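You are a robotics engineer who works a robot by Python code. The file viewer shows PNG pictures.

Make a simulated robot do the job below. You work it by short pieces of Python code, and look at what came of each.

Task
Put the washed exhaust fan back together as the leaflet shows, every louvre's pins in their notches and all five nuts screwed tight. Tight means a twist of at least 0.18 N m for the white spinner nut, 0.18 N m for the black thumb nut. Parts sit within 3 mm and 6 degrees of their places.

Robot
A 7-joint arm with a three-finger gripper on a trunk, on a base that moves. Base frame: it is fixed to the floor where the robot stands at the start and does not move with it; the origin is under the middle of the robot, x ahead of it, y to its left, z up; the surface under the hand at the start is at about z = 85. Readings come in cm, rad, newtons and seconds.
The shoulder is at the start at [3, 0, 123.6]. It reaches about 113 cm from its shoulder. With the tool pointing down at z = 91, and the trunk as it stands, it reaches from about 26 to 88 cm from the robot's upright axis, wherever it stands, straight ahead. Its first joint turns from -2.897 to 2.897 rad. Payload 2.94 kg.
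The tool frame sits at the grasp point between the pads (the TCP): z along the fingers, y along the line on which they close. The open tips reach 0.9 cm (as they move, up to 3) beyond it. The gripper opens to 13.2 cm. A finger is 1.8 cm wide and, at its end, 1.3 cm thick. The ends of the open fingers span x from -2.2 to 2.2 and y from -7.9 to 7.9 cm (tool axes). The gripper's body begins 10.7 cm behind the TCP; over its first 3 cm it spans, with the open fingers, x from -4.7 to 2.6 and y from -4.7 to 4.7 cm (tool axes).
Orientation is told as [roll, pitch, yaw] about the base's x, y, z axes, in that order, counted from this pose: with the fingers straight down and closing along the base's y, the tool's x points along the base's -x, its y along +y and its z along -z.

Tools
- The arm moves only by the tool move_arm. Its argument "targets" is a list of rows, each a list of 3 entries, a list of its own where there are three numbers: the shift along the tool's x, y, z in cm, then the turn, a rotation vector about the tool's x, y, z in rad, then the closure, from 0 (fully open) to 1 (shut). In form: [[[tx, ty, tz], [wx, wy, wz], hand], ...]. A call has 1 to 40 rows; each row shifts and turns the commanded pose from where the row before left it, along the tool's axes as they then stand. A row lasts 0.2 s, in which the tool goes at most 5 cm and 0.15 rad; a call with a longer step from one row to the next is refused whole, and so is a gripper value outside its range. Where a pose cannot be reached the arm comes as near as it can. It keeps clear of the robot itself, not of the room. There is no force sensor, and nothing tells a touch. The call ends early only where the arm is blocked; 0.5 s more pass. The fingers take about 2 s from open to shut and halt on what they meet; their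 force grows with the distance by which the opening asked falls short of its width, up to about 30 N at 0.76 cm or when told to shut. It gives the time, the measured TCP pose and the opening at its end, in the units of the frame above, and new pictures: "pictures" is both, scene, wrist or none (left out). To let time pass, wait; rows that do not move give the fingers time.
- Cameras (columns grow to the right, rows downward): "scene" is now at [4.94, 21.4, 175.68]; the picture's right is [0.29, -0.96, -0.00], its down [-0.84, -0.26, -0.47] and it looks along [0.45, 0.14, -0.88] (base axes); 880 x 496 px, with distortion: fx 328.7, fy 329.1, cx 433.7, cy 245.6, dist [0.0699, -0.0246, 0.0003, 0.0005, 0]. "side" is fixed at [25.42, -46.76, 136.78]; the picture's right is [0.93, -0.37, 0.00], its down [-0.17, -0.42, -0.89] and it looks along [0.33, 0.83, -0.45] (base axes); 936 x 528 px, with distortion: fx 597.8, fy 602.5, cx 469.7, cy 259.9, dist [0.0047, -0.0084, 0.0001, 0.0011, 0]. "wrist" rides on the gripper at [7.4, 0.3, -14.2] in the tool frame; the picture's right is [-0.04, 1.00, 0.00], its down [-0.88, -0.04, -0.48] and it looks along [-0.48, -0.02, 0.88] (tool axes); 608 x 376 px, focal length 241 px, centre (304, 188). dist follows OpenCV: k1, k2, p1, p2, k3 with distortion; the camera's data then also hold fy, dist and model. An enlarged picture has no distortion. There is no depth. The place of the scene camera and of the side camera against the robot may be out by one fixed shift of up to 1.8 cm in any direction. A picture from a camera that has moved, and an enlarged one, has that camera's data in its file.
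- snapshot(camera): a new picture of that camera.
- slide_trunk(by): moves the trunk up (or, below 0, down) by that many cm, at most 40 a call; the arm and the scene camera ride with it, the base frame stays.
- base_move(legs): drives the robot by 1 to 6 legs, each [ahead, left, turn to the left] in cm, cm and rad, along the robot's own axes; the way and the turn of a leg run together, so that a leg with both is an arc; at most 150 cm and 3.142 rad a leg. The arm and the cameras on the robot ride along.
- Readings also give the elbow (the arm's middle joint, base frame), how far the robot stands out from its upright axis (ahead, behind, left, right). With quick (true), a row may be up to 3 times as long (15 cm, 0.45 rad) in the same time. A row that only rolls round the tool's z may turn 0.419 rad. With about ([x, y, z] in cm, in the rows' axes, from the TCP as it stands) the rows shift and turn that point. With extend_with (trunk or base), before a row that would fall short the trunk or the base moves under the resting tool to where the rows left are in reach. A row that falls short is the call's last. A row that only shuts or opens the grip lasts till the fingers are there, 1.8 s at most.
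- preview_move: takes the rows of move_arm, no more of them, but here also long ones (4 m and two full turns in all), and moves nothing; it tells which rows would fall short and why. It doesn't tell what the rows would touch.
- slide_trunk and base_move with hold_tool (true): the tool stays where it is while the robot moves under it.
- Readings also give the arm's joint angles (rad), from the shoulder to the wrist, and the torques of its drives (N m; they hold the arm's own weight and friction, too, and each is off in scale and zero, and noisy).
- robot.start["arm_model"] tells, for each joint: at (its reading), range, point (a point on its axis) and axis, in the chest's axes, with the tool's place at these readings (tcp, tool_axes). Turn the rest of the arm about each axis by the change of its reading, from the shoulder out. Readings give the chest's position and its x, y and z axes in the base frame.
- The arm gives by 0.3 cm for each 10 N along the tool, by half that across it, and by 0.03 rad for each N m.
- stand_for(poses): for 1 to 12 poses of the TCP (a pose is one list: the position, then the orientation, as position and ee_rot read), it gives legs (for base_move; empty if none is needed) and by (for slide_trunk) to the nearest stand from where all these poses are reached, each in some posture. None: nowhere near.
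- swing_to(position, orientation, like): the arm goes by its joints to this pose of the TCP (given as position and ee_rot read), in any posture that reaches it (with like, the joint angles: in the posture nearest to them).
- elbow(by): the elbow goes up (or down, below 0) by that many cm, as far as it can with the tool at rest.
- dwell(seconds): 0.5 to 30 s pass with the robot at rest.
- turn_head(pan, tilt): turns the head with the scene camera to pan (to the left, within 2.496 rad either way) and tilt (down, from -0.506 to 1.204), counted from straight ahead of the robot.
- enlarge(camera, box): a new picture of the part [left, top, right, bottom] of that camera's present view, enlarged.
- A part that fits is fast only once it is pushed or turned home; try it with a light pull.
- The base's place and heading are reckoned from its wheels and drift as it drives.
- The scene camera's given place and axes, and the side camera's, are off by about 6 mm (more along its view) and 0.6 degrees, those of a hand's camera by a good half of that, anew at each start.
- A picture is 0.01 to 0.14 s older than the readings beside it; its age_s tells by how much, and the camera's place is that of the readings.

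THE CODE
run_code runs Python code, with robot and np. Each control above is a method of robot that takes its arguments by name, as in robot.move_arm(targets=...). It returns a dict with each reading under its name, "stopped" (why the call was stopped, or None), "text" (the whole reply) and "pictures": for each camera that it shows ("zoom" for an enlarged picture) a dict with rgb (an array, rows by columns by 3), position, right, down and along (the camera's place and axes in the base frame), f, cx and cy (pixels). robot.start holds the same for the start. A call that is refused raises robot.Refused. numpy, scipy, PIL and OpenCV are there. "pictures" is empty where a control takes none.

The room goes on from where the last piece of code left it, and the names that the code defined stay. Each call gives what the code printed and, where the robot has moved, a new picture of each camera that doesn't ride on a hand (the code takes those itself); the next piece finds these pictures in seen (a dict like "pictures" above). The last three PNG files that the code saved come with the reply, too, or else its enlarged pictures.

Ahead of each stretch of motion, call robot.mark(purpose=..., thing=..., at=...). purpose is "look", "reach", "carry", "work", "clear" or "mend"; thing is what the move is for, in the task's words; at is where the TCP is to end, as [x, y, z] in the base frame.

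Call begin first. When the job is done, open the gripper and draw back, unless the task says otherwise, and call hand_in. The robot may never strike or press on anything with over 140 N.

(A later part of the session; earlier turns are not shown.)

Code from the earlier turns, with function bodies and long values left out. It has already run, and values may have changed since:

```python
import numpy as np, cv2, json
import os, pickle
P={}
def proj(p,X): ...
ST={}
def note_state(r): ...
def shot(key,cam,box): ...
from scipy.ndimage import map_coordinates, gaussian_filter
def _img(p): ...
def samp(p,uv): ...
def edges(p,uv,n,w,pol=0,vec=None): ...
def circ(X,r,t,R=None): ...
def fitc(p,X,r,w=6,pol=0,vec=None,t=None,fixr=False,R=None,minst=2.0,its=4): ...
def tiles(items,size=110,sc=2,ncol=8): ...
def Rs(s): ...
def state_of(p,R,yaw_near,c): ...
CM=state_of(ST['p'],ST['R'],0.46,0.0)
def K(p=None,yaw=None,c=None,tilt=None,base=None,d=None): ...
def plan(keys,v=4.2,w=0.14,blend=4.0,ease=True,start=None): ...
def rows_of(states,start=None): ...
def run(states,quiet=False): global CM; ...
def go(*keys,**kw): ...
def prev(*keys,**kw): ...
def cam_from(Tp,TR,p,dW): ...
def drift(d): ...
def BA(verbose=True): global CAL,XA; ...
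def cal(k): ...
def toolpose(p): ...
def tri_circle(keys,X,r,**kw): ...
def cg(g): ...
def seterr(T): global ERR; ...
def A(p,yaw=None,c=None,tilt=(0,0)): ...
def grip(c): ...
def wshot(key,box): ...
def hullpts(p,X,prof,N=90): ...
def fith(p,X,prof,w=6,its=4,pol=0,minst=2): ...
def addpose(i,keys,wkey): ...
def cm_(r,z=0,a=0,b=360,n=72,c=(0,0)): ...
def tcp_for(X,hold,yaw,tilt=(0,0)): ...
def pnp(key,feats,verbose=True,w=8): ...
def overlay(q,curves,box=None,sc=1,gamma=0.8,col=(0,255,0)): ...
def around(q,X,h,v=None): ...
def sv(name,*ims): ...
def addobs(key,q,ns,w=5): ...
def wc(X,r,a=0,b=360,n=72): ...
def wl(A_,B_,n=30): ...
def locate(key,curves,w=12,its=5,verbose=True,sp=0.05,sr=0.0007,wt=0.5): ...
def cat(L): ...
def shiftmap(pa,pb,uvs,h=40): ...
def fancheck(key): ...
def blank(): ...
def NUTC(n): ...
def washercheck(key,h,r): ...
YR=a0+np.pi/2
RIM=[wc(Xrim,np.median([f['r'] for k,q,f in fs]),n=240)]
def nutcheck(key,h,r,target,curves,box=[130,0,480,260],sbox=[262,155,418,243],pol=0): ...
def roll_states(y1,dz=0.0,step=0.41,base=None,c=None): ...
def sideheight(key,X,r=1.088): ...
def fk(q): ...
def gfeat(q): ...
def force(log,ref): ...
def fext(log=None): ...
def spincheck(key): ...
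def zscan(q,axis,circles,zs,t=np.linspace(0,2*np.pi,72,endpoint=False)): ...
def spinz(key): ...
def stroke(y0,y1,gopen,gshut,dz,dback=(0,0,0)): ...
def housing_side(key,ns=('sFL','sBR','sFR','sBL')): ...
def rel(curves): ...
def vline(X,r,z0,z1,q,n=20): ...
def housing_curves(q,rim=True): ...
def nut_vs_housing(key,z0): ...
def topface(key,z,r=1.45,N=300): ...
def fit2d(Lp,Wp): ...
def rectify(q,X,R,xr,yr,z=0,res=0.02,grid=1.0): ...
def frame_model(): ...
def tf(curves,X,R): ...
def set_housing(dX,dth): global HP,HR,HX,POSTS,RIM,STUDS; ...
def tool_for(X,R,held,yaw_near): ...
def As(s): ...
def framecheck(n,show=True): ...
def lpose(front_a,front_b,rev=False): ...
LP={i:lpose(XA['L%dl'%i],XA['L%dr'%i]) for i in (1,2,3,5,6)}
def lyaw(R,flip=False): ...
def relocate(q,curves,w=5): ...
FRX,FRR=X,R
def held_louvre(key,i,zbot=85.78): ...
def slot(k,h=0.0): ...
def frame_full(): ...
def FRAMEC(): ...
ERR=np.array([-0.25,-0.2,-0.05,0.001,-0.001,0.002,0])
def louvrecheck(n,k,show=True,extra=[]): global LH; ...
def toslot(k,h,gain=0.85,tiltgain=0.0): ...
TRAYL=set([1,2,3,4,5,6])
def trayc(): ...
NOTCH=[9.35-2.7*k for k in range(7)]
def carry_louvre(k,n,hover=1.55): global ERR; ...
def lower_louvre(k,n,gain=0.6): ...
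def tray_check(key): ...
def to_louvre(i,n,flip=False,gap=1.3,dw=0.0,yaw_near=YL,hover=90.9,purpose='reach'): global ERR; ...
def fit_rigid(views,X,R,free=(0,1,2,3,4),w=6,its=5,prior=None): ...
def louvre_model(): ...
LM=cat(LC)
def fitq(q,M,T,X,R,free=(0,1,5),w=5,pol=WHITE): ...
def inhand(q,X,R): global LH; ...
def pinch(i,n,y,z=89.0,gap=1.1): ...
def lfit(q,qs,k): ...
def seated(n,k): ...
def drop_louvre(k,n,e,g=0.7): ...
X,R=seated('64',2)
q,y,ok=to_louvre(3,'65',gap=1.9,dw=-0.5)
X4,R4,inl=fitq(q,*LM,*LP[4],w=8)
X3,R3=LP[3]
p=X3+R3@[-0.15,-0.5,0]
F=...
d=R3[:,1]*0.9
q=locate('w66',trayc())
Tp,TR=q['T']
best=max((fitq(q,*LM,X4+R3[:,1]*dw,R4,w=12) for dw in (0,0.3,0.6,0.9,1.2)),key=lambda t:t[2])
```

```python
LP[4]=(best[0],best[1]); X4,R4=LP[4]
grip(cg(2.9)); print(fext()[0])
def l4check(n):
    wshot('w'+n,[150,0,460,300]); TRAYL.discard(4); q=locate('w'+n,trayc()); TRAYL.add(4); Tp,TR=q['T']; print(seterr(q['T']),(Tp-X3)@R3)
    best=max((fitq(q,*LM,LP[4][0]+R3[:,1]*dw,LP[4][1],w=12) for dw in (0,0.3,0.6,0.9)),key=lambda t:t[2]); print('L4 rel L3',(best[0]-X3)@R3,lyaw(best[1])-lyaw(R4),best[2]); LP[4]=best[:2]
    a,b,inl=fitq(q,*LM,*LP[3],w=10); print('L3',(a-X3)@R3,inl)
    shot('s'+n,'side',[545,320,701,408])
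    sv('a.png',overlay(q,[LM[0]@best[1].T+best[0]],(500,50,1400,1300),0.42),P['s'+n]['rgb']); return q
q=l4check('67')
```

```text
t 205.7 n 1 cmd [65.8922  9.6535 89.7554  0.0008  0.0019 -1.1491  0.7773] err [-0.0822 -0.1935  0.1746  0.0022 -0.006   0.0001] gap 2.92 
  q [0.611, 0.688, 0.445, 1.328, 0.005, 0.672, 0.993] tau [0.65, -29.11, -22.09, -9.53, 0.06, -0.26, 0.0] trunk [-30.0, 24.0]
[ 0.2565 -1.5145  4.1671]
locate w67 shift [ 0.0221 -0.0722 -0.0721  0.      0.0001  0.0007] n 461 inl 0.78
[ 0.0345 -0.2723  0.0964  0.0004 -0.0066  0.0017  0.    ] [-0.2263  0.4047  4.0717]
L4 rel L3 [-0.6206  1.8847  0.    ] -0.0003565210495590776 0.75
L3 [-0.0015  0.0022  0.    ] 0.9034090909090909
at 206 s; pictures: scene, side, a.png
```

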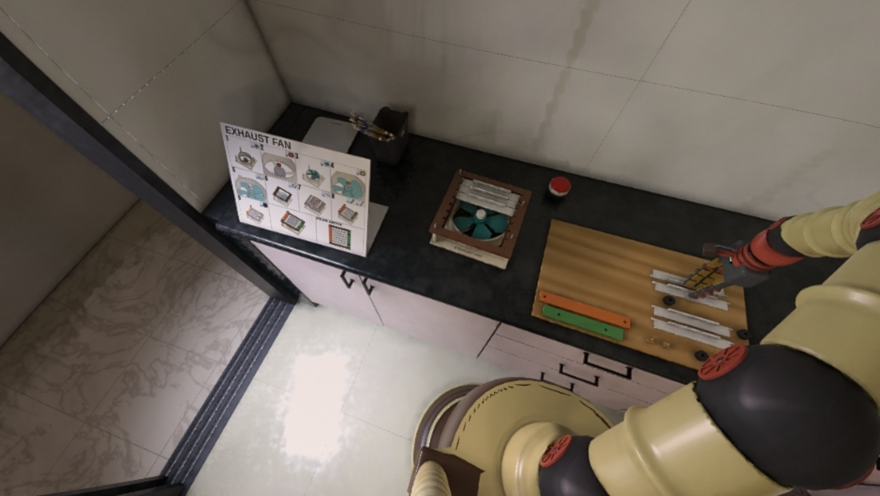

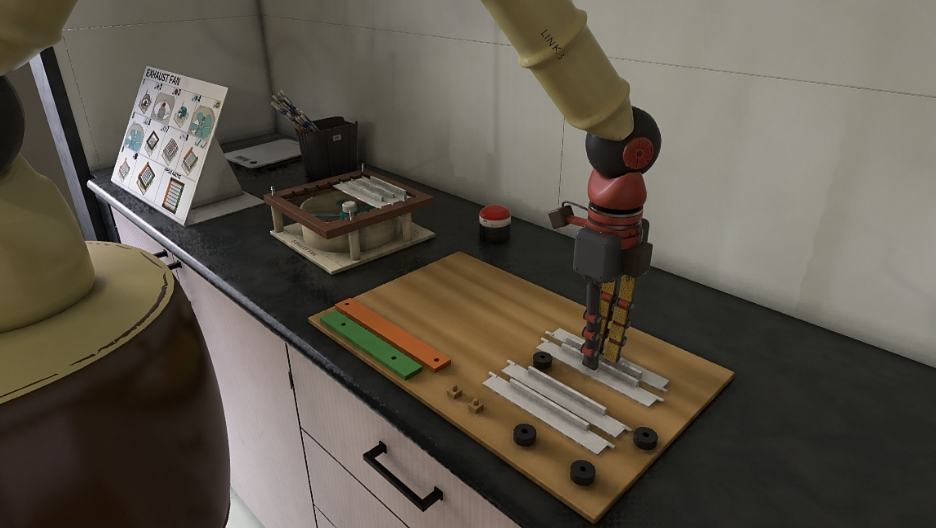

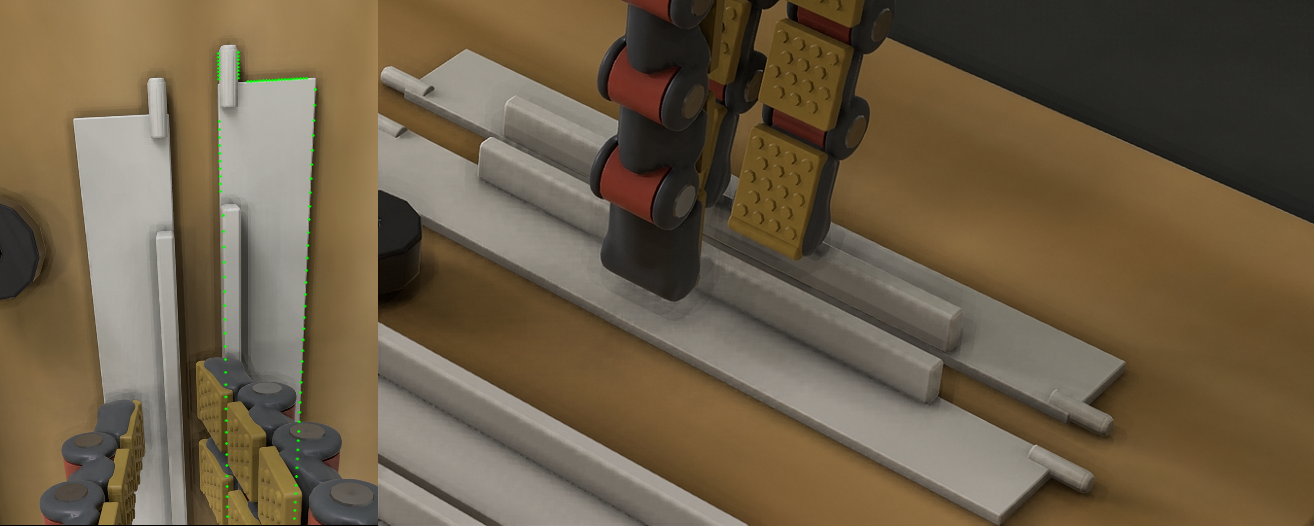

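```python
run([K(d=[0,0,z]) for z in (0.08,0.16,0.26,0.4,0.65)]); print(fext()[0])
q=l4check('68')
```

```text
t 207.1 n 5 cmd [65.8922  9.6535 90.4054  0.0008  0.0019 -1.1491  0.7773] err [ 0.0078 -0.2435  0.0246  0.0013 -0.0042  0.0001] gap 2.84 
  q [0.611, 0.675, 0.445, 1.337, 0.003, 0.675, 0.993] tau [1.04, -31.76, -24.13, -10.61, -0.17, -0.12, 0.08] trunk [-30.0, 24.0]
[ 0.8259 -0.4992 -0.3127]
locate w68 shift [-0.0806 -0.0442 -0.2113  0.0002  0.0001  0.0013] n 469 inl 0.8
[-0.0949 -0.2705 -0.1263  0.001  -0.0047  0.0012  0.    ] [-0.2808  0.2873  4.4991]
L4 rel L3 [-0.7059  2.6942  0.    ] -0.0007584869436705333 0.7102272727272727
L3 [0.0004 0.0028 0.    ] 0.9488636363636364
at 207 s; pictures: scene, side, a.png
```

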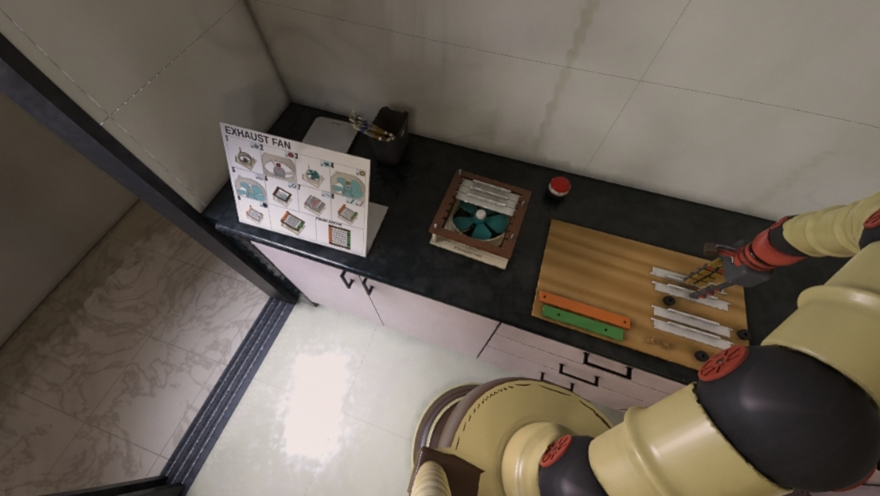

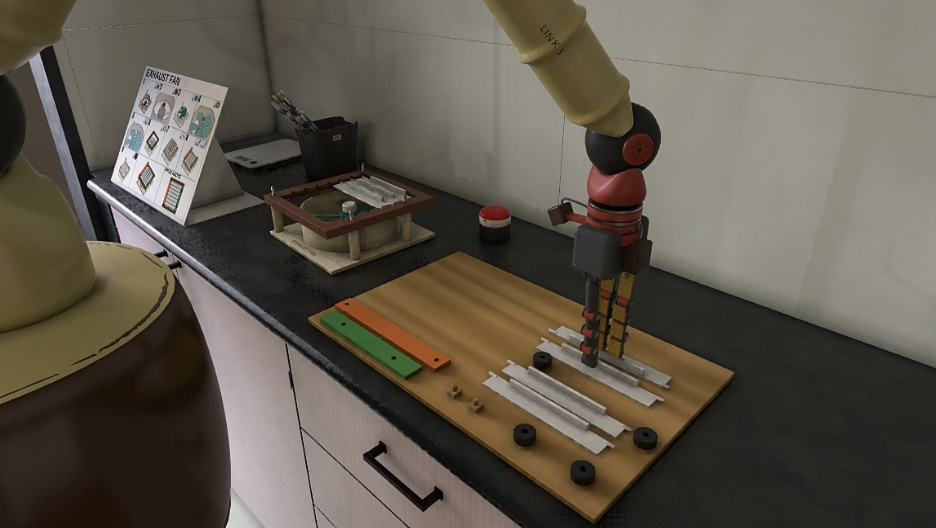

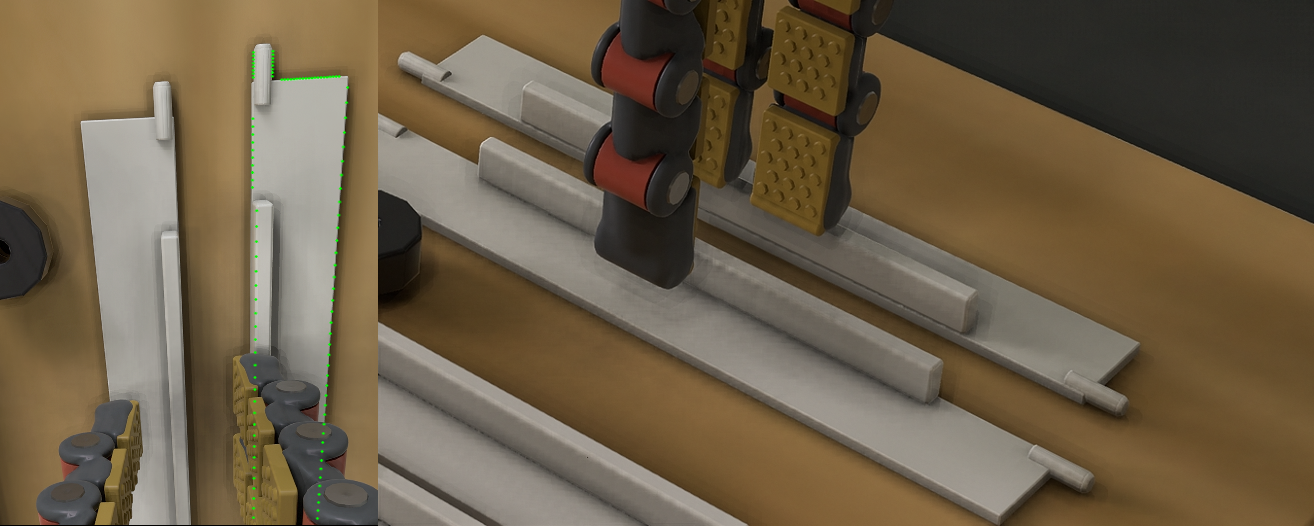

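```python
robot.mark(purpose='reach',thing='louvre',at=[X3[0],X3[1],89.0])
ERR[2]=-0.02
st=plan([A([X3[0],X3[1],90.25],y,cg(1.25))],v=1.2); run(st)
sv('b.png',pinch(3,'69',y))
q,X,R,e=carry_louvre(3,'70'); assert ST['gap']>0.3
q,X,R,e=lower_louvre(3,'71')
```

```text
t 207.9 n 3 cmd [65.7449  9.2797 90.27   -0.001   0.0047 -1.1504  0.9023] err [-0.0649 -0.2997  0.07    0.0051 -0.0039  0.0014] gap 1.28 
  q [0.616, 0.677, 0.445, 1.335, 0.005, 0.677, 0.988] tau [1.0, -31.98, -23.95, -10.53, -0.02, -0.24, 0.03] trunk [-30.0, 24.0]
t 209.3 n 3 cmd [65.7449  9.2797 89.02   -0.001   0.0047 -1.1504  0.9136] err [-0.1249 -0.3097 -0.01    0.0027  0.0015 -0.0036] gap 1.2 
  q [0.616, 0.702, 0.449, 1.321, 0.003, 0.672, 0.995] tau [1.53, -30.91, -23.96, -10.67, -0.16, -0.12, 0.02] trunk [-30.0, 24.0]
t 210.0 n 1 cmd [65.7449  9.2797 89.02   -0.001   0.0047 -1.1504  1.    ] err [-0.1249 -0.3397 -0.02   -0.0019 -0.0005 -0.0046] gap 0.49 
  q [0.614, 0.698, 0.45, 1.325, -0.005, 0.665, 1.004] tau [0.85, -32.05, -23.92, -10.41, -0.17, -0.23, 0.12] trunk [-30.0, 24.0]
locate w69 shift [-0.0465  0.0281 -0.1008  0.0005  0.0004 -0.0001] n 442 inl 0.77
held [ 0.0315 -0.0307  3.1069] moved [-0.0431  0.0345  0.0217] inl 0.82
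t 214.5 n 17 cmd [44.7021 66.33   97.3744 -0.004   0.002  -1.1947  1.    ] err [ 0.0279 -0.03    0.1456 -0.0018 -0.001  -0.0003] gap 0.49 
  q [-0.358, 0.538, 0.443, 1.398, -0.002, 0.759, 2.014] tau [1.16, -30.32, -24.24, -11.55, -0.09, -0.26, 0.05] trunk [-30.0, 24.0]
locate w70 shift [-0.0262  0.0902  0.1072  0.0006  0.0003  0.0015] n 434 inl 0.57
ERR [ 0.0248  0.0533  0.2372 -0.0014 -0.0007  0.0013] F [ 0.2 -0.1  0.4]
[(143, 0.36)] in tool [ 0.0373 -0.0381  3.1052] rot [-0.0012 -0.003   0.0031]
 left pin [-0.129  0.046  1.68 ] right pin [-0.129  0.105  1.737] (a,b,z over seat)
t 215.4 n 2 cmd [44.6885 66.2354 96.7457 -0.004   0.002  -1.1978  1.    ] err [ 0.0615 -0.1354  0.0943 -0.0018 -0.001   0.0028] gap 0.49 
  q [-0.356, 0.543, 0.45, 1.4, -0.002, 0.747, 2.012] tau [1.81, -29.21, -24.61, -11.86, -0.17, -0.07, 0.03] trunk [-30.0, 24.0]
locate w71 shift [-0.0676  0.0674  0.1257  0.0003  0.0002  0.0014] n 393 inl 0.65
ERR [ 0.0104 -0.0205  0.1803 -0.0003 -0.001   0.0043] F [0.1 0.7 0.4]
[(142, 0.34)] in tool [ 0.0332 -0.0377  3.0997] rot [-0.0029 -0.0009  0.0024]
 left pin [ 0.019 -0.032  1.02 ] right pin [0.019 0.012 1.037] (a,b,z over seat)
at 215 s; pictures: scene, side, b.png, a.png
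```

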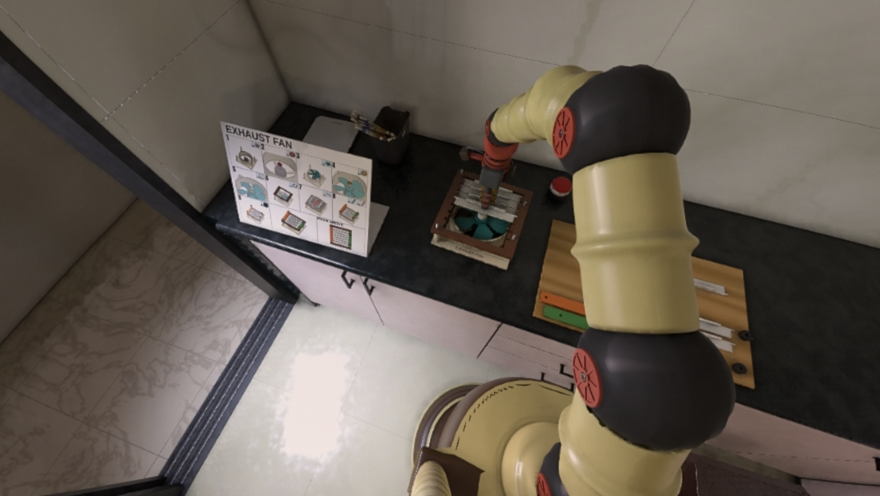

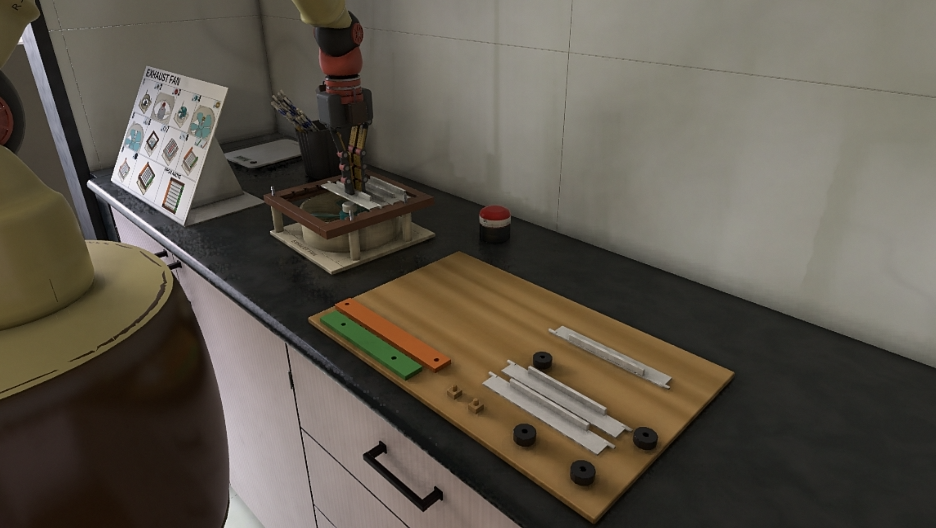

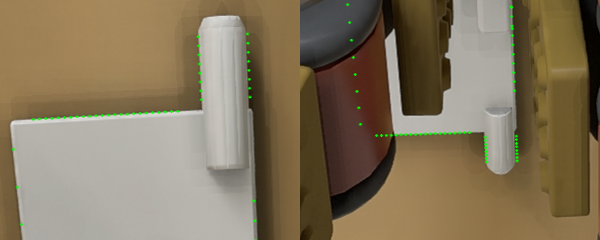

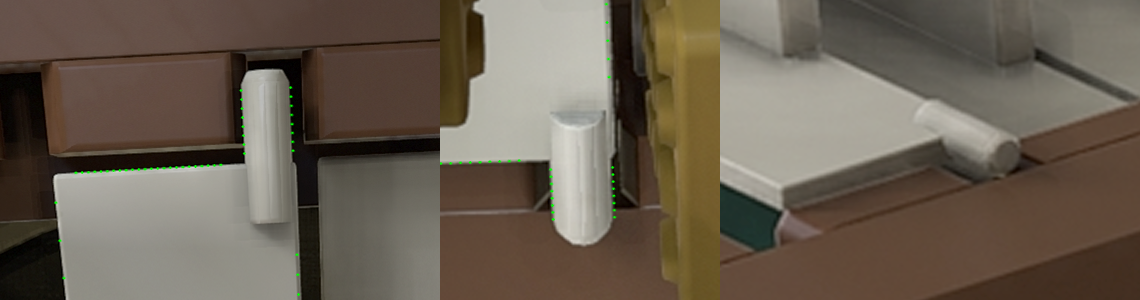

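```python
if drop_louvre(3,'72',e):
    os.replace('a.png','c.png')
    chk=tray_check('s72t')
    if all(v[1]>0.6 for v in chk.values()):
        q,y,ok=to_louvre(4,'73',yaw_near=YR); print(y)
        if ok: sv('b.png',pinch(4,'74',y))
```

```text
t 216.5 n 4 cmd [44.6901 66.2501 95.937  -0.004   0.002  -1.1978  1.    ] err [-0.0101 -0.2201 -0.047  -0.0003  0.0006  0.0028] gap 0.49 
  q [-0.354, 0.555, 0.456, 1.395, 0.0, 0.737, 2.009] tau [0.96, -28.69, -23.24, -10.7, -0.13, -0.08, -0.11] trunk [-30.0, 24.0]
locate w72 shift [ 0.0837  0.167   0.0844  0.0005 -0.      0.0005] n 249 inl 0.76
ERR [ 0.1289 -0.0824  0.0633  0.0005  0.      0.0042] F [1.  0.6 2. ]
[(142, 0.26)] in tool [ 0.0312 -0.0467  3.1074] rot [-0.0048  0.0004  0.0024]
 left pin [0.105 0.051 0.1  ] right pin [0.105 0.095 0.091] (a,b,z over seat)
t 217.3 n 1 cmd [44.6901 66.2501 95.937  -0.004   0.002  -1.1978  0.9098] err [-0.0201 -0.2101 -0.017   0.0007  0.001  -0.0032] gap 1.13 
  q [-0.354, 0.557, 0.454, 1.391, 0.002, 0.738, 2.012] tau [1.57, -27.86, -23.34, -11.12, -0.33, -0.38, 0.07] trunk [-30.0, 24.0]
locate w72s shift [0.0638 0.1281 0.0735 0.0003 0.0005 0.0016] n 244 inl 0.8
seated? 0.81 [array([0.07, 0.07, 0.09]), array([0.07, 0.06, 0.09])]
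tray {1: ([0.02, 0.03], np.float64(1.0)), 2: ([0.06, 0.04], np.float64(0.99)), 4: ([0.11, 0.03], np.float64(0.83))}
t 223.5 n 25 cmd [67.8438 10.8486 90.87   -0.001   0.      1.9976  0.8985] err [-0.1138 -0.1786 -0.13   -0.0021 -0.0003 -0.0046] gap 1.28 
  q [0.588, 0.698, 0.456, 1.26, 0.0, 0.724, -2.121] tau [0.39, -31.97, -25.11, -11.55, -0.06, -0.07, 0.11] trunk [-30.0, 24.0]
locate w73 shift [-0.0623  0.0627 -0.1513 -0.0002 -0.0004 -0.0004] n 362 inl 0.69
ERR [-0.1623 -0.1433 -0.2514 -0.0012  0.0008 -0.0049] tool in louvre [0.0111 0.1465 4.8386]
louvre by wrist [-0.01 -0.01  0.  ] 0.0022 inl 0.85
1.999820311625271
t 225.0 n 3 cmd [67.9714 10.888  89.2514  0.0012 -0.0008  2.0047  0.9136] err [-0.0214 -0.398  -0.0514 -0.0011  0.003  -0.0037] gap 1.22 
  q [0.588, 0.724, 0.459, 1.244, 0.002, 0.71, -2.131] tau [0.75, -32.37, -24.78, -11.3, -0.1, -0.06, 0.07] trunk [-30.0, 24.0]
t 226.0 n 1 cmd [67.9714 10.888  89.2514  0.0012 -0.0008  2.0047  1.    ] err [-0.1114 -0.198  -0.0614 -0.0019  0.0049 -0.0037] gap 0.47 
  q [0.588, 0.724, 0.459, 1.244, 0.002, 0.71, -2.131] tau [1.03, -32.55, -24.84, -11.19, -0.12, -0.09, 0.02] trunk [-30.0, 24.0]
locate w74 shift [-0.0024 -0.0014 -0.0713 -0.0001 -0.0006 -0.0003] n 155 inl 0.74
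held [ 0.0051 -0.0347  3.2727] moved [ 0.0207 -0.0946  0.0833] inl 0.86
at 226 s; pictures: scene, side, c.png, a.png, b.png
```

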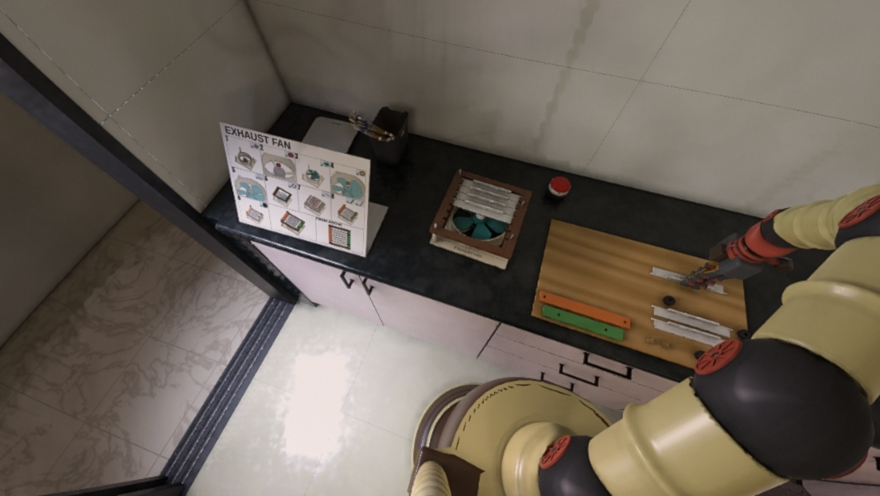

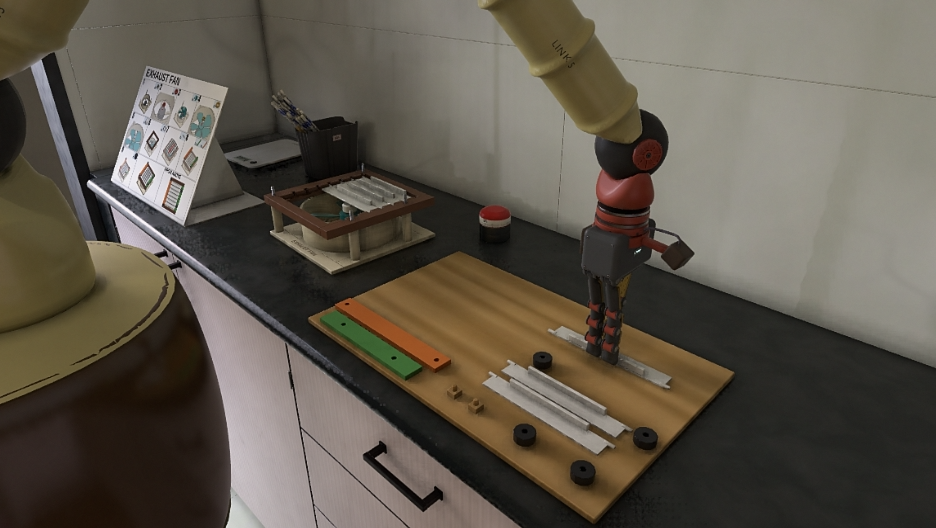

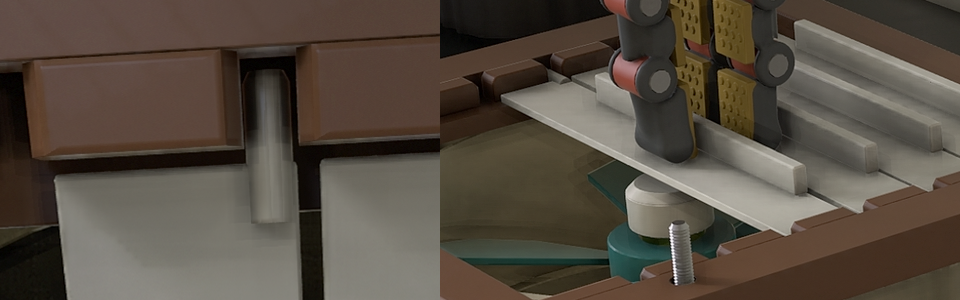

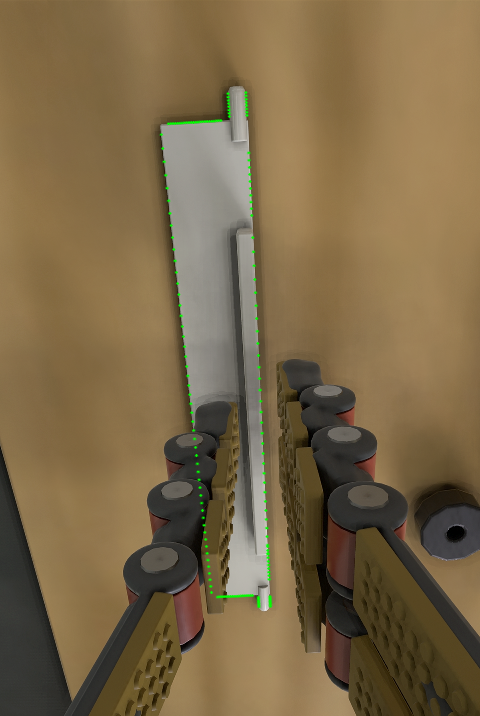

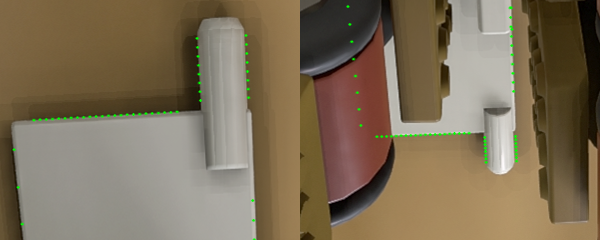

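```python
q,X,R,e=carry_louvre(4,'75'); assert ST['gap']>0.3
q,X,R,e=lower_louvre(4,'76')
```

```text
t 232.3 n 26 cmd [42.1615 65.3587 97.5404 -0.004   0.002  -1.1961  1.    ] err [ 0.2285 -0.3487 -0.0104  0.0031  0.003  -0.0079] gap 0.47 
  q [-0.37, 0.466, 0.501, 1.447, 0.005, 0.726, 2.026] tau [0.94, -28.67, -24.01, -11.26, -0.1, -0.21, 0.09] trunk [-30.0, 24.0]
locate w75 shift [-0.008   0.1219 -0.0474  0.0006  0.0006  0.0019] n 366 inl 0.6
ERR [ 0.1772 -0.2212  0.0443  0.0036  0.0036 -0.0048] F [ 0.8 -0.2  0.1]
[(141, 0.47)] in tool [ 0.0028 -0.0398  3.2731] rot [-0.0108  0.0046 -0.0038]
 left pin [0.168 0.123 1.557] right pin [0.168 0.051 1.471] (a,b,z over seat)
t 233.2 n 2 cmd [42.0527 65.4338 97.1066 -0.004   0.002  -1.1923  1.    ] err [ 0.2373 -0.2838 -0.0066  0.0029  0.0008 -0.0117] gap 0.47 
  q [-0.374, 0.475, 0.503, 1.442, 0.005, 0.721, 2.032] tau [1.05, -28.47, -24.09, -11.43, -0.07, -0.1, 0.06] trunk [-30.0, 24.0]
locate w76 shift [-0.0359  0.1613 -0.0169  0.0008  0.001   0.0023] n 373 inl 0.56
ERR [ 0.206  -0.0835 -0.011   0.0033  0.0019 -0.0085] F [ 1.   0.  -0.1]
[(142, 0.3)] in tool [ 0.0021 -0.0434  3.2722] rot [-0.0116  0.0042 -0.0046]
 left pin [-0.056  0.136  1.065] right pin [-0.056  0.049  0.986] (a,b,z over seat)
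at 233 s; pictures: scene, side, a.png
```

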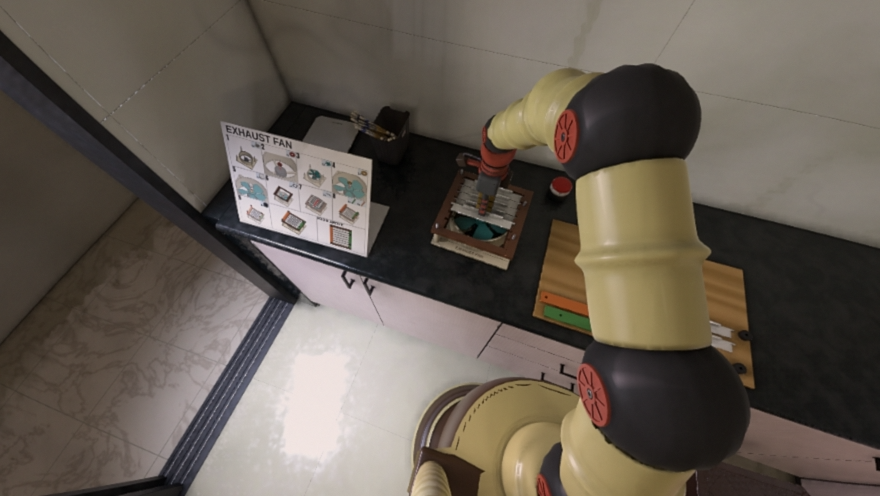

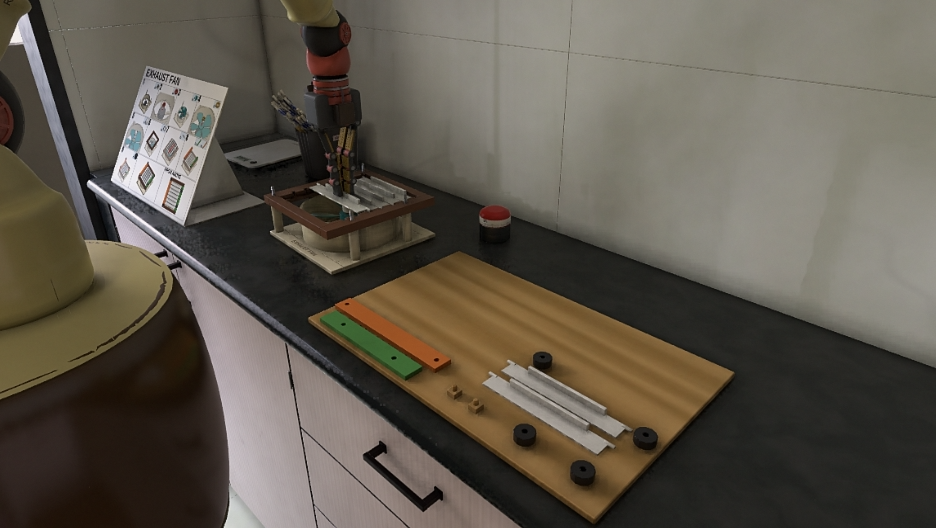

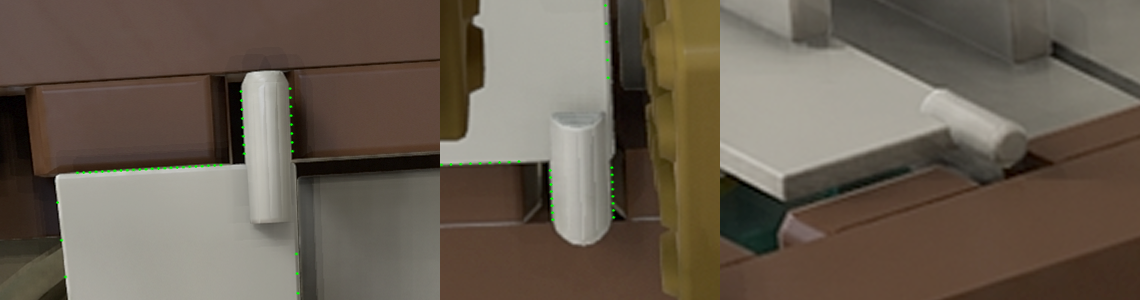

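```python
def seam(q,k):
    out=[]
    for j in (k-1,k,k+1):
        if j<0 or j>6: continue
        b=np.linspace(NOTCH[j]-0.7,NOTCH[j]-2.0,30); a=np.arange(-10.15,-9.5,0.004); aa,bb=np.meshgrid(a,b)
        v=samp(q,proj(q,np.stack([aa,bb,0*aa],-1)@FRR.T+FRX)).sum(-1).mean(0); hp=v-gaussian_filter(v,12); out.append(a[np.argmin(hp[10:-10])+10]+9.8)
    return np.array(out)
for key,k in [('w45',0),('w51',1),('w61',2),('w71',3),('w76',4)]:
    qq=locate(key,FRAMEC()+RIM,verbose=False); print(key,seam(qq,k))
_lc=louvrecheck
def louvrecheck(n,k,show=True,extra=[]):
    q,X,R,e=_lc(n,k,show,extra); s=seam(q,k); d=np.median(s); e=[x-[d,0,0] for x in e]; print(' seam',s,'-> a =',round(e[0][0],3)); LOUV['d']=d; return q,X,R,e
LOUV={}
_ts=toslot
def lower_louvre(k,n,e,gain=0.6):
    m=(e[0]+e[1])/2; d=FRR@np.array([-gain*m[0],-gain*m[1],0]); s=K(d=d+[0,0,1.08-m[2]],yaw=CM[5]-(e[1][1]-e[0][1])/18.8)
    run([CM+(s-CM)*np.array([1,1,0.5,1,1,1,1]),s]); return louvrecheck(n,k,extra=RIM)
d=np.median(seam(q,4)); e=[x-[d,0,0] for x in e]; print(e); blank()
```

```text
w45 [-0.066 -0.066]
w51 [-0.006 -0.018 -0.026]
w61 [-0.042 -0.046 -0.05 ]
w71 [-0.05  -0.05  -0.054]
w76 [0.046 0.042 0.038]
[array([-0.0976,  0.1362,  1.0653]), array([-0.0979,  0.0488,  0.9865])]
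at 233 s; pictures: a.png
```

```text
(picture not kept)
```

```python
def drop_louvre(k,n,e,g=0.7):
    m=(e[0]+e[1])/2; d=FRR@np.array([-g*m[0],-g*m[1],0]); h=m[2]-0.22; yw=CM[5]-(e[1][1]-e[0][1])/18.8
    run([K(d=d+[0,0,-h*f],yaw=yw) for f in (0.03,0.35,0.7,1.0)])
    q,X,R,e=louvrecheck(n,k,show=False)
    if max(e[0][2],e[1][2])<0.45 and fext()[0][2]<5:
        robot.mark(purpose='clear',thing='louvre',at=list(ST['p'])); grip(cg(1.15)); seated(n+'s',k); return True
    print('NOT DOWN'); return False
if drop_louvre(4,'77',e):
    os.replace('a.png','c.png')
    chk=tray_check('s77t')
    if all(v[1]>0.6 for v in chk.values()):
        q,y,ok=to_louvre(2,'78'); os.remove('a.png')
        if ok:
            im=pinch(2,'79',y)
            q,X,R,e=carry_louvre(5,'80'); assert ST['gap']>0.3
            q,X,R,e=lower_louvre(5,'81',e)
```

```text
t 235.1 n 4 cmd [42.0176 65.3464 96.3007 -0.004   0.002  -1.1876  1.    ] err [ 0.0424 -0.2664  0.0793 -0.0001  0.0028 -0.0074] gap 0.47 
  q [-0.374, 0.506, 0.457, 1.478, 0.003, 0.698, 2.026] tau [0.74, -28.76, -23.29, -11.0, -0.03, 0.02, 0.0] trunk [-30.0, 24.0]
locate w77 shift [ 0.0152  0.1735  0.0945  0.0001 -0.0006  0.0006] n 275 inl 0.73
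ERR [ 0.1409 -0.0274  0.1553 -0.0002  0.0015 -0.0057] F [ 1.3  0.1 -0.1]
[(139, 0.32)] in tool [-0.001  -0.0477  3.2793] rot [-0.0139  0.001   0.0018]
 left pin [-0.049 -0.037  0.388] right pin [-0.049 -0.003  0.37 ] (a,b,z over seat)
 seam [-0.038 -0.034 -0.03 ] -> a = -0.015
t 235.8 n 1 cmd [42.0176 65.3464 96.3007 -0.004   0.002  -1.1876  0.9098] err [-0.0376 -0.3764  0.1593 -0.0001  0.0028 -0.0074] gap 1.17 
  q [-0.375, 0.504, 0.459, 1.48, 0.002, 0.698, 2.028] tau [0.56, -28.21, -23.77, -11.35, -0.21, -0.1, 0.1] trunk [-30.0, 24.0]
locate w77s shift [ 0.0434  0.1608 -0.0086  0.0005  0.0002  0.0008] n 289 inl 0.66
seated? 0.81 [array([ 0.02, -0.02,  0.14]), array([ 0.02, -0.01,  0.14])]
tray {1: ([0.02, 0.03], np.float64(1.0)), 2: ([0.06, 0.04], np.float64(1.0))}
t 240.5 n 18 cmd [58.9756  6.1117 90.87   -0.001   0.     -1.1491  0.8985] err [-0.1656 -0.2917  0.      0.0036 -0.001  -0.0039] gap 1.27 
  q [0.688, 0.531, 0.536, 1.489, 0.007, 0.583, 0.92] tau [1.14, -28.74, -22.88, -9.68, -0.1, -0.22, 0.02] trunk [-30.0, 24.0]
locate w78 shift [-0.0373  0.021  -0.035  -0.0006  0.      0.0002] n 387 inl 0.53
ERR [-0.1303 -0.2241 -0.0909  0.0021 -0.0015 -0.0034] tool in louvre [ 0.0667 -0.1106  4.9991]
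louvre by wrist [0.01 0.   0.  ] -0.0 inl 0.86
t 243.1 n 4 cmd [59.0625  6.2242 89.0909 -0.0021  0.0015 -1.1458  0.9136] err [-0.2325 -0.3442 -0.0909 -0.0014 -0.0009 -0.0072] gap 1.14 
  q [0.684, 0.574, 0.51, 1.501, -0.002, 0.552, 0.929] tau [0.56, -29.28, -22.54, -9.86, -0.2, -0.07, 0.11] trunk [-30.0, 24.0]
t 244.2 n 1 cmd [59.0625  6.2242 89.0909 -0.0021  0.0015 -1.1458  1.    ] err [-0.0525 -0.2742 -0.0509 -0.0005 -0.0005 -0.0072] gap 0.48 
  q [0.682, 0.576, 0.51, 1.497, -0.002, 0.555, 0.929] tau [0.97, -28.86, -22.84, -9.67, -0.11, -0.16, 0.06] trunk [-30.0, 24.0]
locate w79 shift [-0.0076  0.0676  0.0499 -0.0004  0.0001  0.0004] n 244 inl 0.53
held [ 0.0077 -0.031   3.2508] moved [0.0099 0.0034 0.0868] inl 0.82
t 248.7 n 17 cmd [39.667  64.3677 97.5184 -0.004   0.002  -1.1951  1.    ] err [ 0.243  -0.2777 -0.1684  0.0003  0.0019 -0.0039] gap 0.48 
  q [-0.391, 0.442, 0.482, 1.536, 0.0, 0.682, 2.049] tau [0.72, -27.81, -23.22, -10.88, -0.23, -0.13, 0.12] trunk [-30.0, 24.0]
locate w80 shift [-0.0355  0.04   -0.0564 -0.0004  0.0005  0.0003] n 271 inl 0.53
ERR [ 0.2008 -0.2021 -0.2775 -0.0008  0.0005 -0.0031] F [ 0.6  0.6 -0.5]
[(143, 0.35)] in tool [ 0.0109 -0.0369  3.2518] rot [-0.0037 -0.0024 -0.0018]
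 left pin [0.174 0.157 1.169] right pin [0.173 0.122 1.214] (a,b,z over seat)
 seam [0.162 0.162 0.162] -> a = 0.012
t 249.5 n 2 cmd [39.5867 64.3435 97.4068 -0.004   0.002  -1.1933  1.    ] err [ 0.2133 -0.3135 -0.2468  0.0003  0.0019 -0.0057] gap 0.48 
  q [-0.393, 0.442, 0.483, 1.538, 0.0, 0.679, 2.051] tau [0.54, -27.88, -23.26, -10.78, -0.17, -0.25, 0.09] trunk [-30.0, 24.0]
locate w81 shift [ 0.0573  0.1237  0.0389 -0.      0.0003  0.0009] n 308 inl 0.68
ERR [ 0.2383 -0.1893 -0.2141 -0.0011  0.0015 -0.0048] F [ 0.6  0.1 -0.3]
[(142, 0.4)] in tool [ 0.0108 -0.0332  3.2474] rot [-0.0075 -0.0014 -0.0018]
 left pin [0.168 0.113 1.135] right pin [0.168 0.079 1.161] (a,b,z over seat)
 seam [0.05 0.05 0.05] -> a = 0.118
at 250 s; pictures: scene, side, c.png, a.png
```

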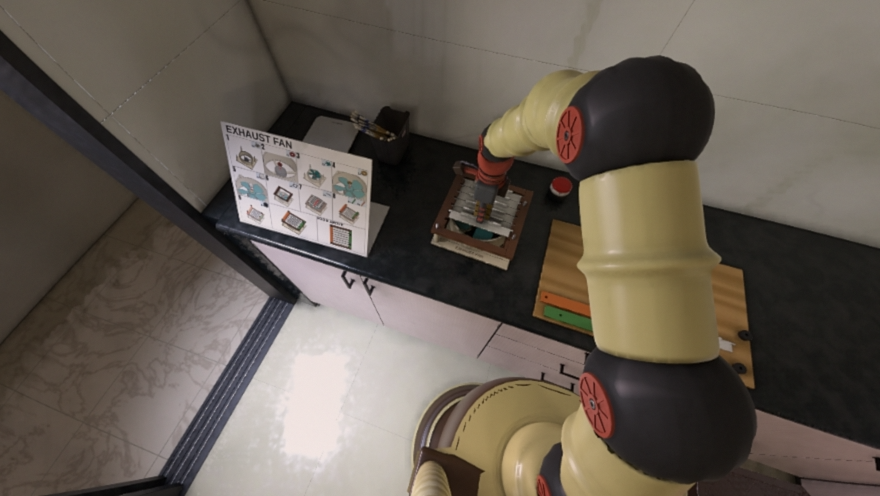

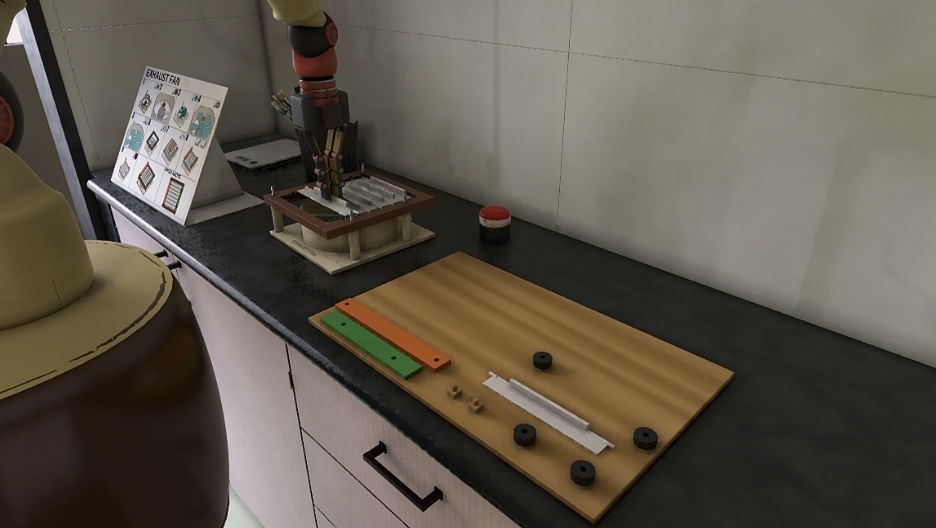

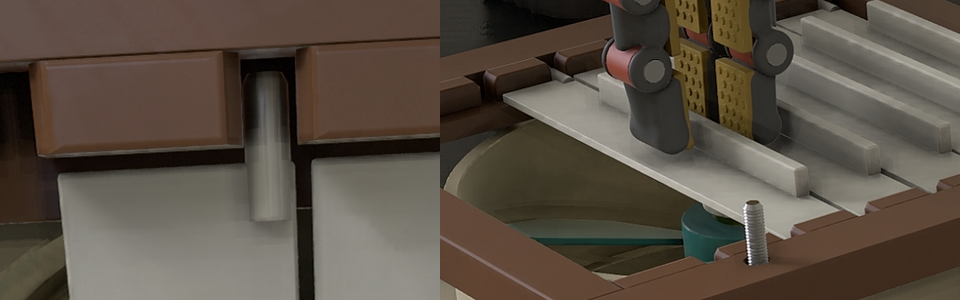

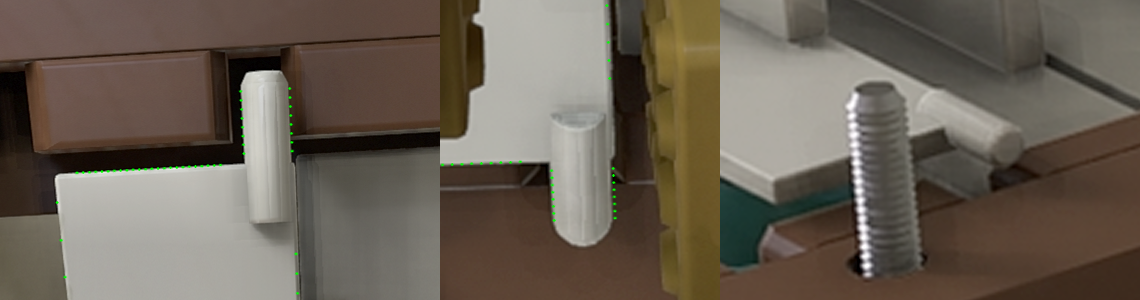

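```python
d=FRR@np.array([-0.11,-0.07,0]); run([K(d=d+[0,0,-0.05])])
q,X,R,e=louvrecheck('82',5,extra=RIM)
```

```text
t 250.1 n 1 cmd [39.4812 64.4201 97.3568 -0.004   0.002  -1.1933  1.    ] err [ 0.1488 -0.4201 -0.0468 -0.0013  0.0034 -0.0037] gap 0.48 
  q [-0.394, 0.438, 0.483, 1.539, -0.002, 0.679, 2.054] tau [1.31, -26.89, -23.48, -11.21, -0.06, -0.08, 0.02] trunk [-30.0, 24.0]
locate w82 shift [ 0.03    0.1516  0.0234  0.0001 -0.0002  0.0002] n 311 inl 0.7
ERR [ 0.1769 -0.1908 -0.0689 -0.002   0.0022 -0.0043] F [ 0.4  0.2 -0. ]
[(143, 0.4)] in tool [ 0.01   -0.0327  3.242 ] rot [-0.0111 -0.0011 -0.0015]
 left pin [ 0.04  -0.02   1.238] right pin [ 0.04  -0.049  1.259] (a,b,z over seat)
 seam [0.054 0.054 0.054] -> a = -0.014
at 250 s; pictures: scene, side, a.png
```

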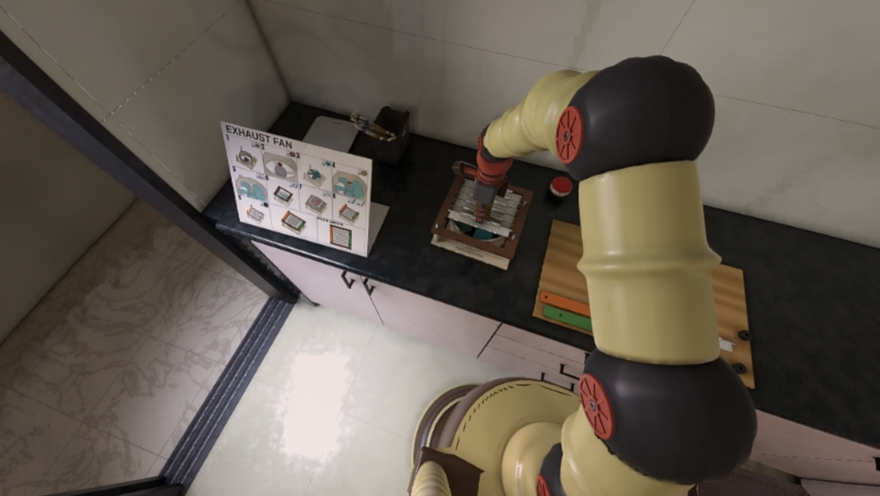

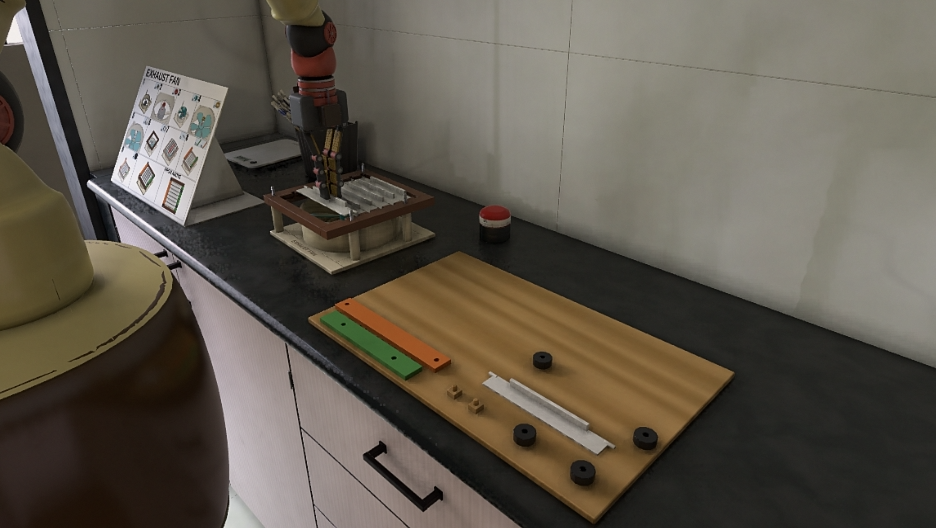

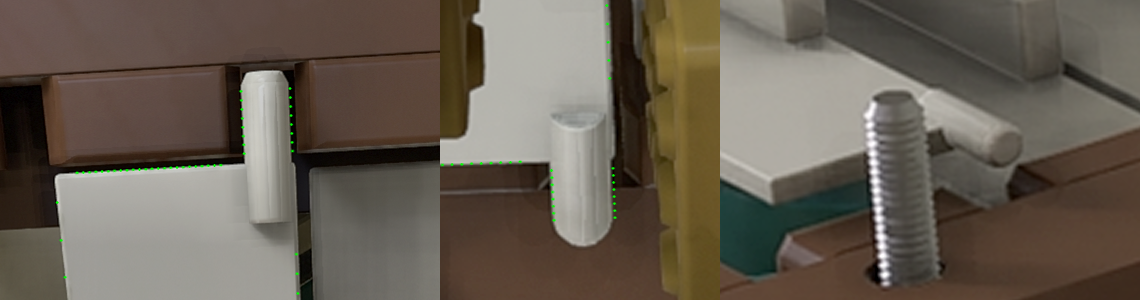

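```python
e=[x*[0,1,1] for x in e]
if drop_louvre(5,'83',e):
    os.replace('a.png','c.png')
    chk=tray_check('s83t')
    if all(v[1]>0.6 for v in chk.values()):
        q,y,ok=to_louvre(1,'84'); os.remove('a.png')
        if ok:
            im=pinch(1,'85',y)
            q,X,R,e=carry_louvre(6,'86',hover=1.7); assert ST['gap']>0.3
```

```text
t 251.3 n 4 cmd [39.5038 64.429  96.3282 -0.004   0.002  -1.1918  1.    ] err [ 0.0962 -0.259  -0.1782 -0.0013  0.0034 -0.0052] gap 0.48 
  q [-0.396, 0.456, 0.49, 1.532, 0.0, 0.663, 2.054] tau [0.91, -27.89, -23.15, -10.42, -0.19, -0.25, 0.07] trunk [-30.0, 24.0]
locate w83 shift [-0.0213  0.1641  0.123  -0.0003  0.      0.0001] n 239 inl 0.81
ERR [ 0.143  -0.0423 -0.0723 -0.0021  0.0023 -0.0054] F [ 0.3  0.3 -0.1]
[(141, 0.37)] in tool [ 0.0079 -0.0358  3.2438] rot [-0.0133 -0.0005 -0.0011]
 left pin [-0.108  0.019  0.21 ] right pin [-0.108 -0.001  0.219] (a,b,z over seat)
 seam [-0.038 -0.038 -0.038] -> a = -0.07
t 252.0 n 1 cmd [39.5038 64.429  96.3282 -0.004   0.002  -1.1918  0.9098] err [ 0.1362 -0.269  -0.1582 -0.0045  0.0032 -0.0042] gap 1.19 
  q [-0.396, 0.457, 0.49, 1.531, -0.002, 0.667, 2.054] tau [0.76, -27.66, -23.33, -10.69, -0.14, -0.21, 0.06] trunk [-30.0, 24.0]
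locate w83s shift [-0.0195  0.1062  0.0391 -0.0001  0.0004 -0.0001] n 225 inl 0.83
seated? 0.83 [array([-0.03,  0.04,  0.09]), array([-0.03, -0.01,  0.09])]
tray {1: ([0.02, 0.03], np.float64(1.0))}
t 256.7 n 18 cmd [55.5446  4.5953 90.87   -0.001   0.     -1.1489  0.8985] err [-0.1046 -0.2353 -0.04   -0.0002  0.0027 -0.0031] gap 1.28 
  q [0.726, 0.469, 0.574, 1.559, 0.003, 0.538, 0.883] tau [0.98, -27.26, -22.34, -9.15, -0.12, -0.2, 0.03] trunk [-30.0, 24.0]
locate w84 shift [ 0.0438 -0.0521 -0.0891  0.0003 -0.     -0.0003] n 219 inl 0.53
ERR [-0.0894 -0.2755 -0.1561  0.0012  0.0023 -0.004 ] tool in louvre [ 0.1148 -0.1651  4.9339]
louvre by wrist [-0. -0.  0.] -0.0002 inl 0.85
t 258.7 n 4 cmd [55.6455  4.7655 89.1561 -0.0012 -0.0023 -1.1451  0.9136] err [-0.1155 -0.2655 -0.1161 -0.003  -0.0006 -0.0079] gap 1.08 
  q [0.723, 0.492, 0.586, 1.548, -0.003, 0.504, 0.892] tau [0.81, -27.13, -22.17, -9.21, -0.1, -0.13, 0.05] trunk [-30.0, 24.0]
t 259.4 n 1 cmd [55.6455  4.7655 89.1561 -0.0012 -0.0023 -1.1451  1.    ] err [-0.2155 -0.1755 -0.0461 -0.003  -0.0006 -0.0079] gap 0.49 
  q [0.719, 0.492, 0.586, 1.548, -0.003, 0.506, 0.895] tau [1.15, -27.29, -22.23, -8.97, -0.07, -0.25, 0.04] trunk [-30.0, 24.0]
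locate w85 shift [-0.0189  0.0002  0.0525 -0.0001  0.0001  0.0002] n 64 inl 0.8
held [-0.1127 -0.0373  3.2701] moved [-0.0414  0.045   0.1236] inl 0.81
t 263.9 n 17 cmd [37.1001 63.4972 97.6873 -0.004   0.002  -1.1949  1.    ] err [ 0.2299  0.0628  0.2027  0.0016  0.0014 -0.0021] gap 0.49 
  q [-0.419, 0.37, 0.532, 1.573, 0.002, 0.663, 2.073] tau [1.08, -26.38, -22.96, -10.6, -0.08, -0.22, 0.08] trunk [-30.0, 24.0]
locate w86 shift [-0.0412  0.1138 -0.0584  0.0001  0.0006  0.0002] n 269 inl 0.67
ERR [ 0.1479  0.2275  0.2066  0.0009  0.0008 -0.0013] F [ 0.4 -0.2 -0.1]
[(142, 0.34)] in tool [-0.1103 -0.0414  3.2741] rot [-0.007   0.0033 -0.0002]
 left pin [-0.262  0.239  1.854] right pin [-0.262  0.235  1.791] (a,b,z over seat)
 seam [0.046 0.046] -> a = -0.308
at 264 s; pictures: scene, side, c.png, a.png
```

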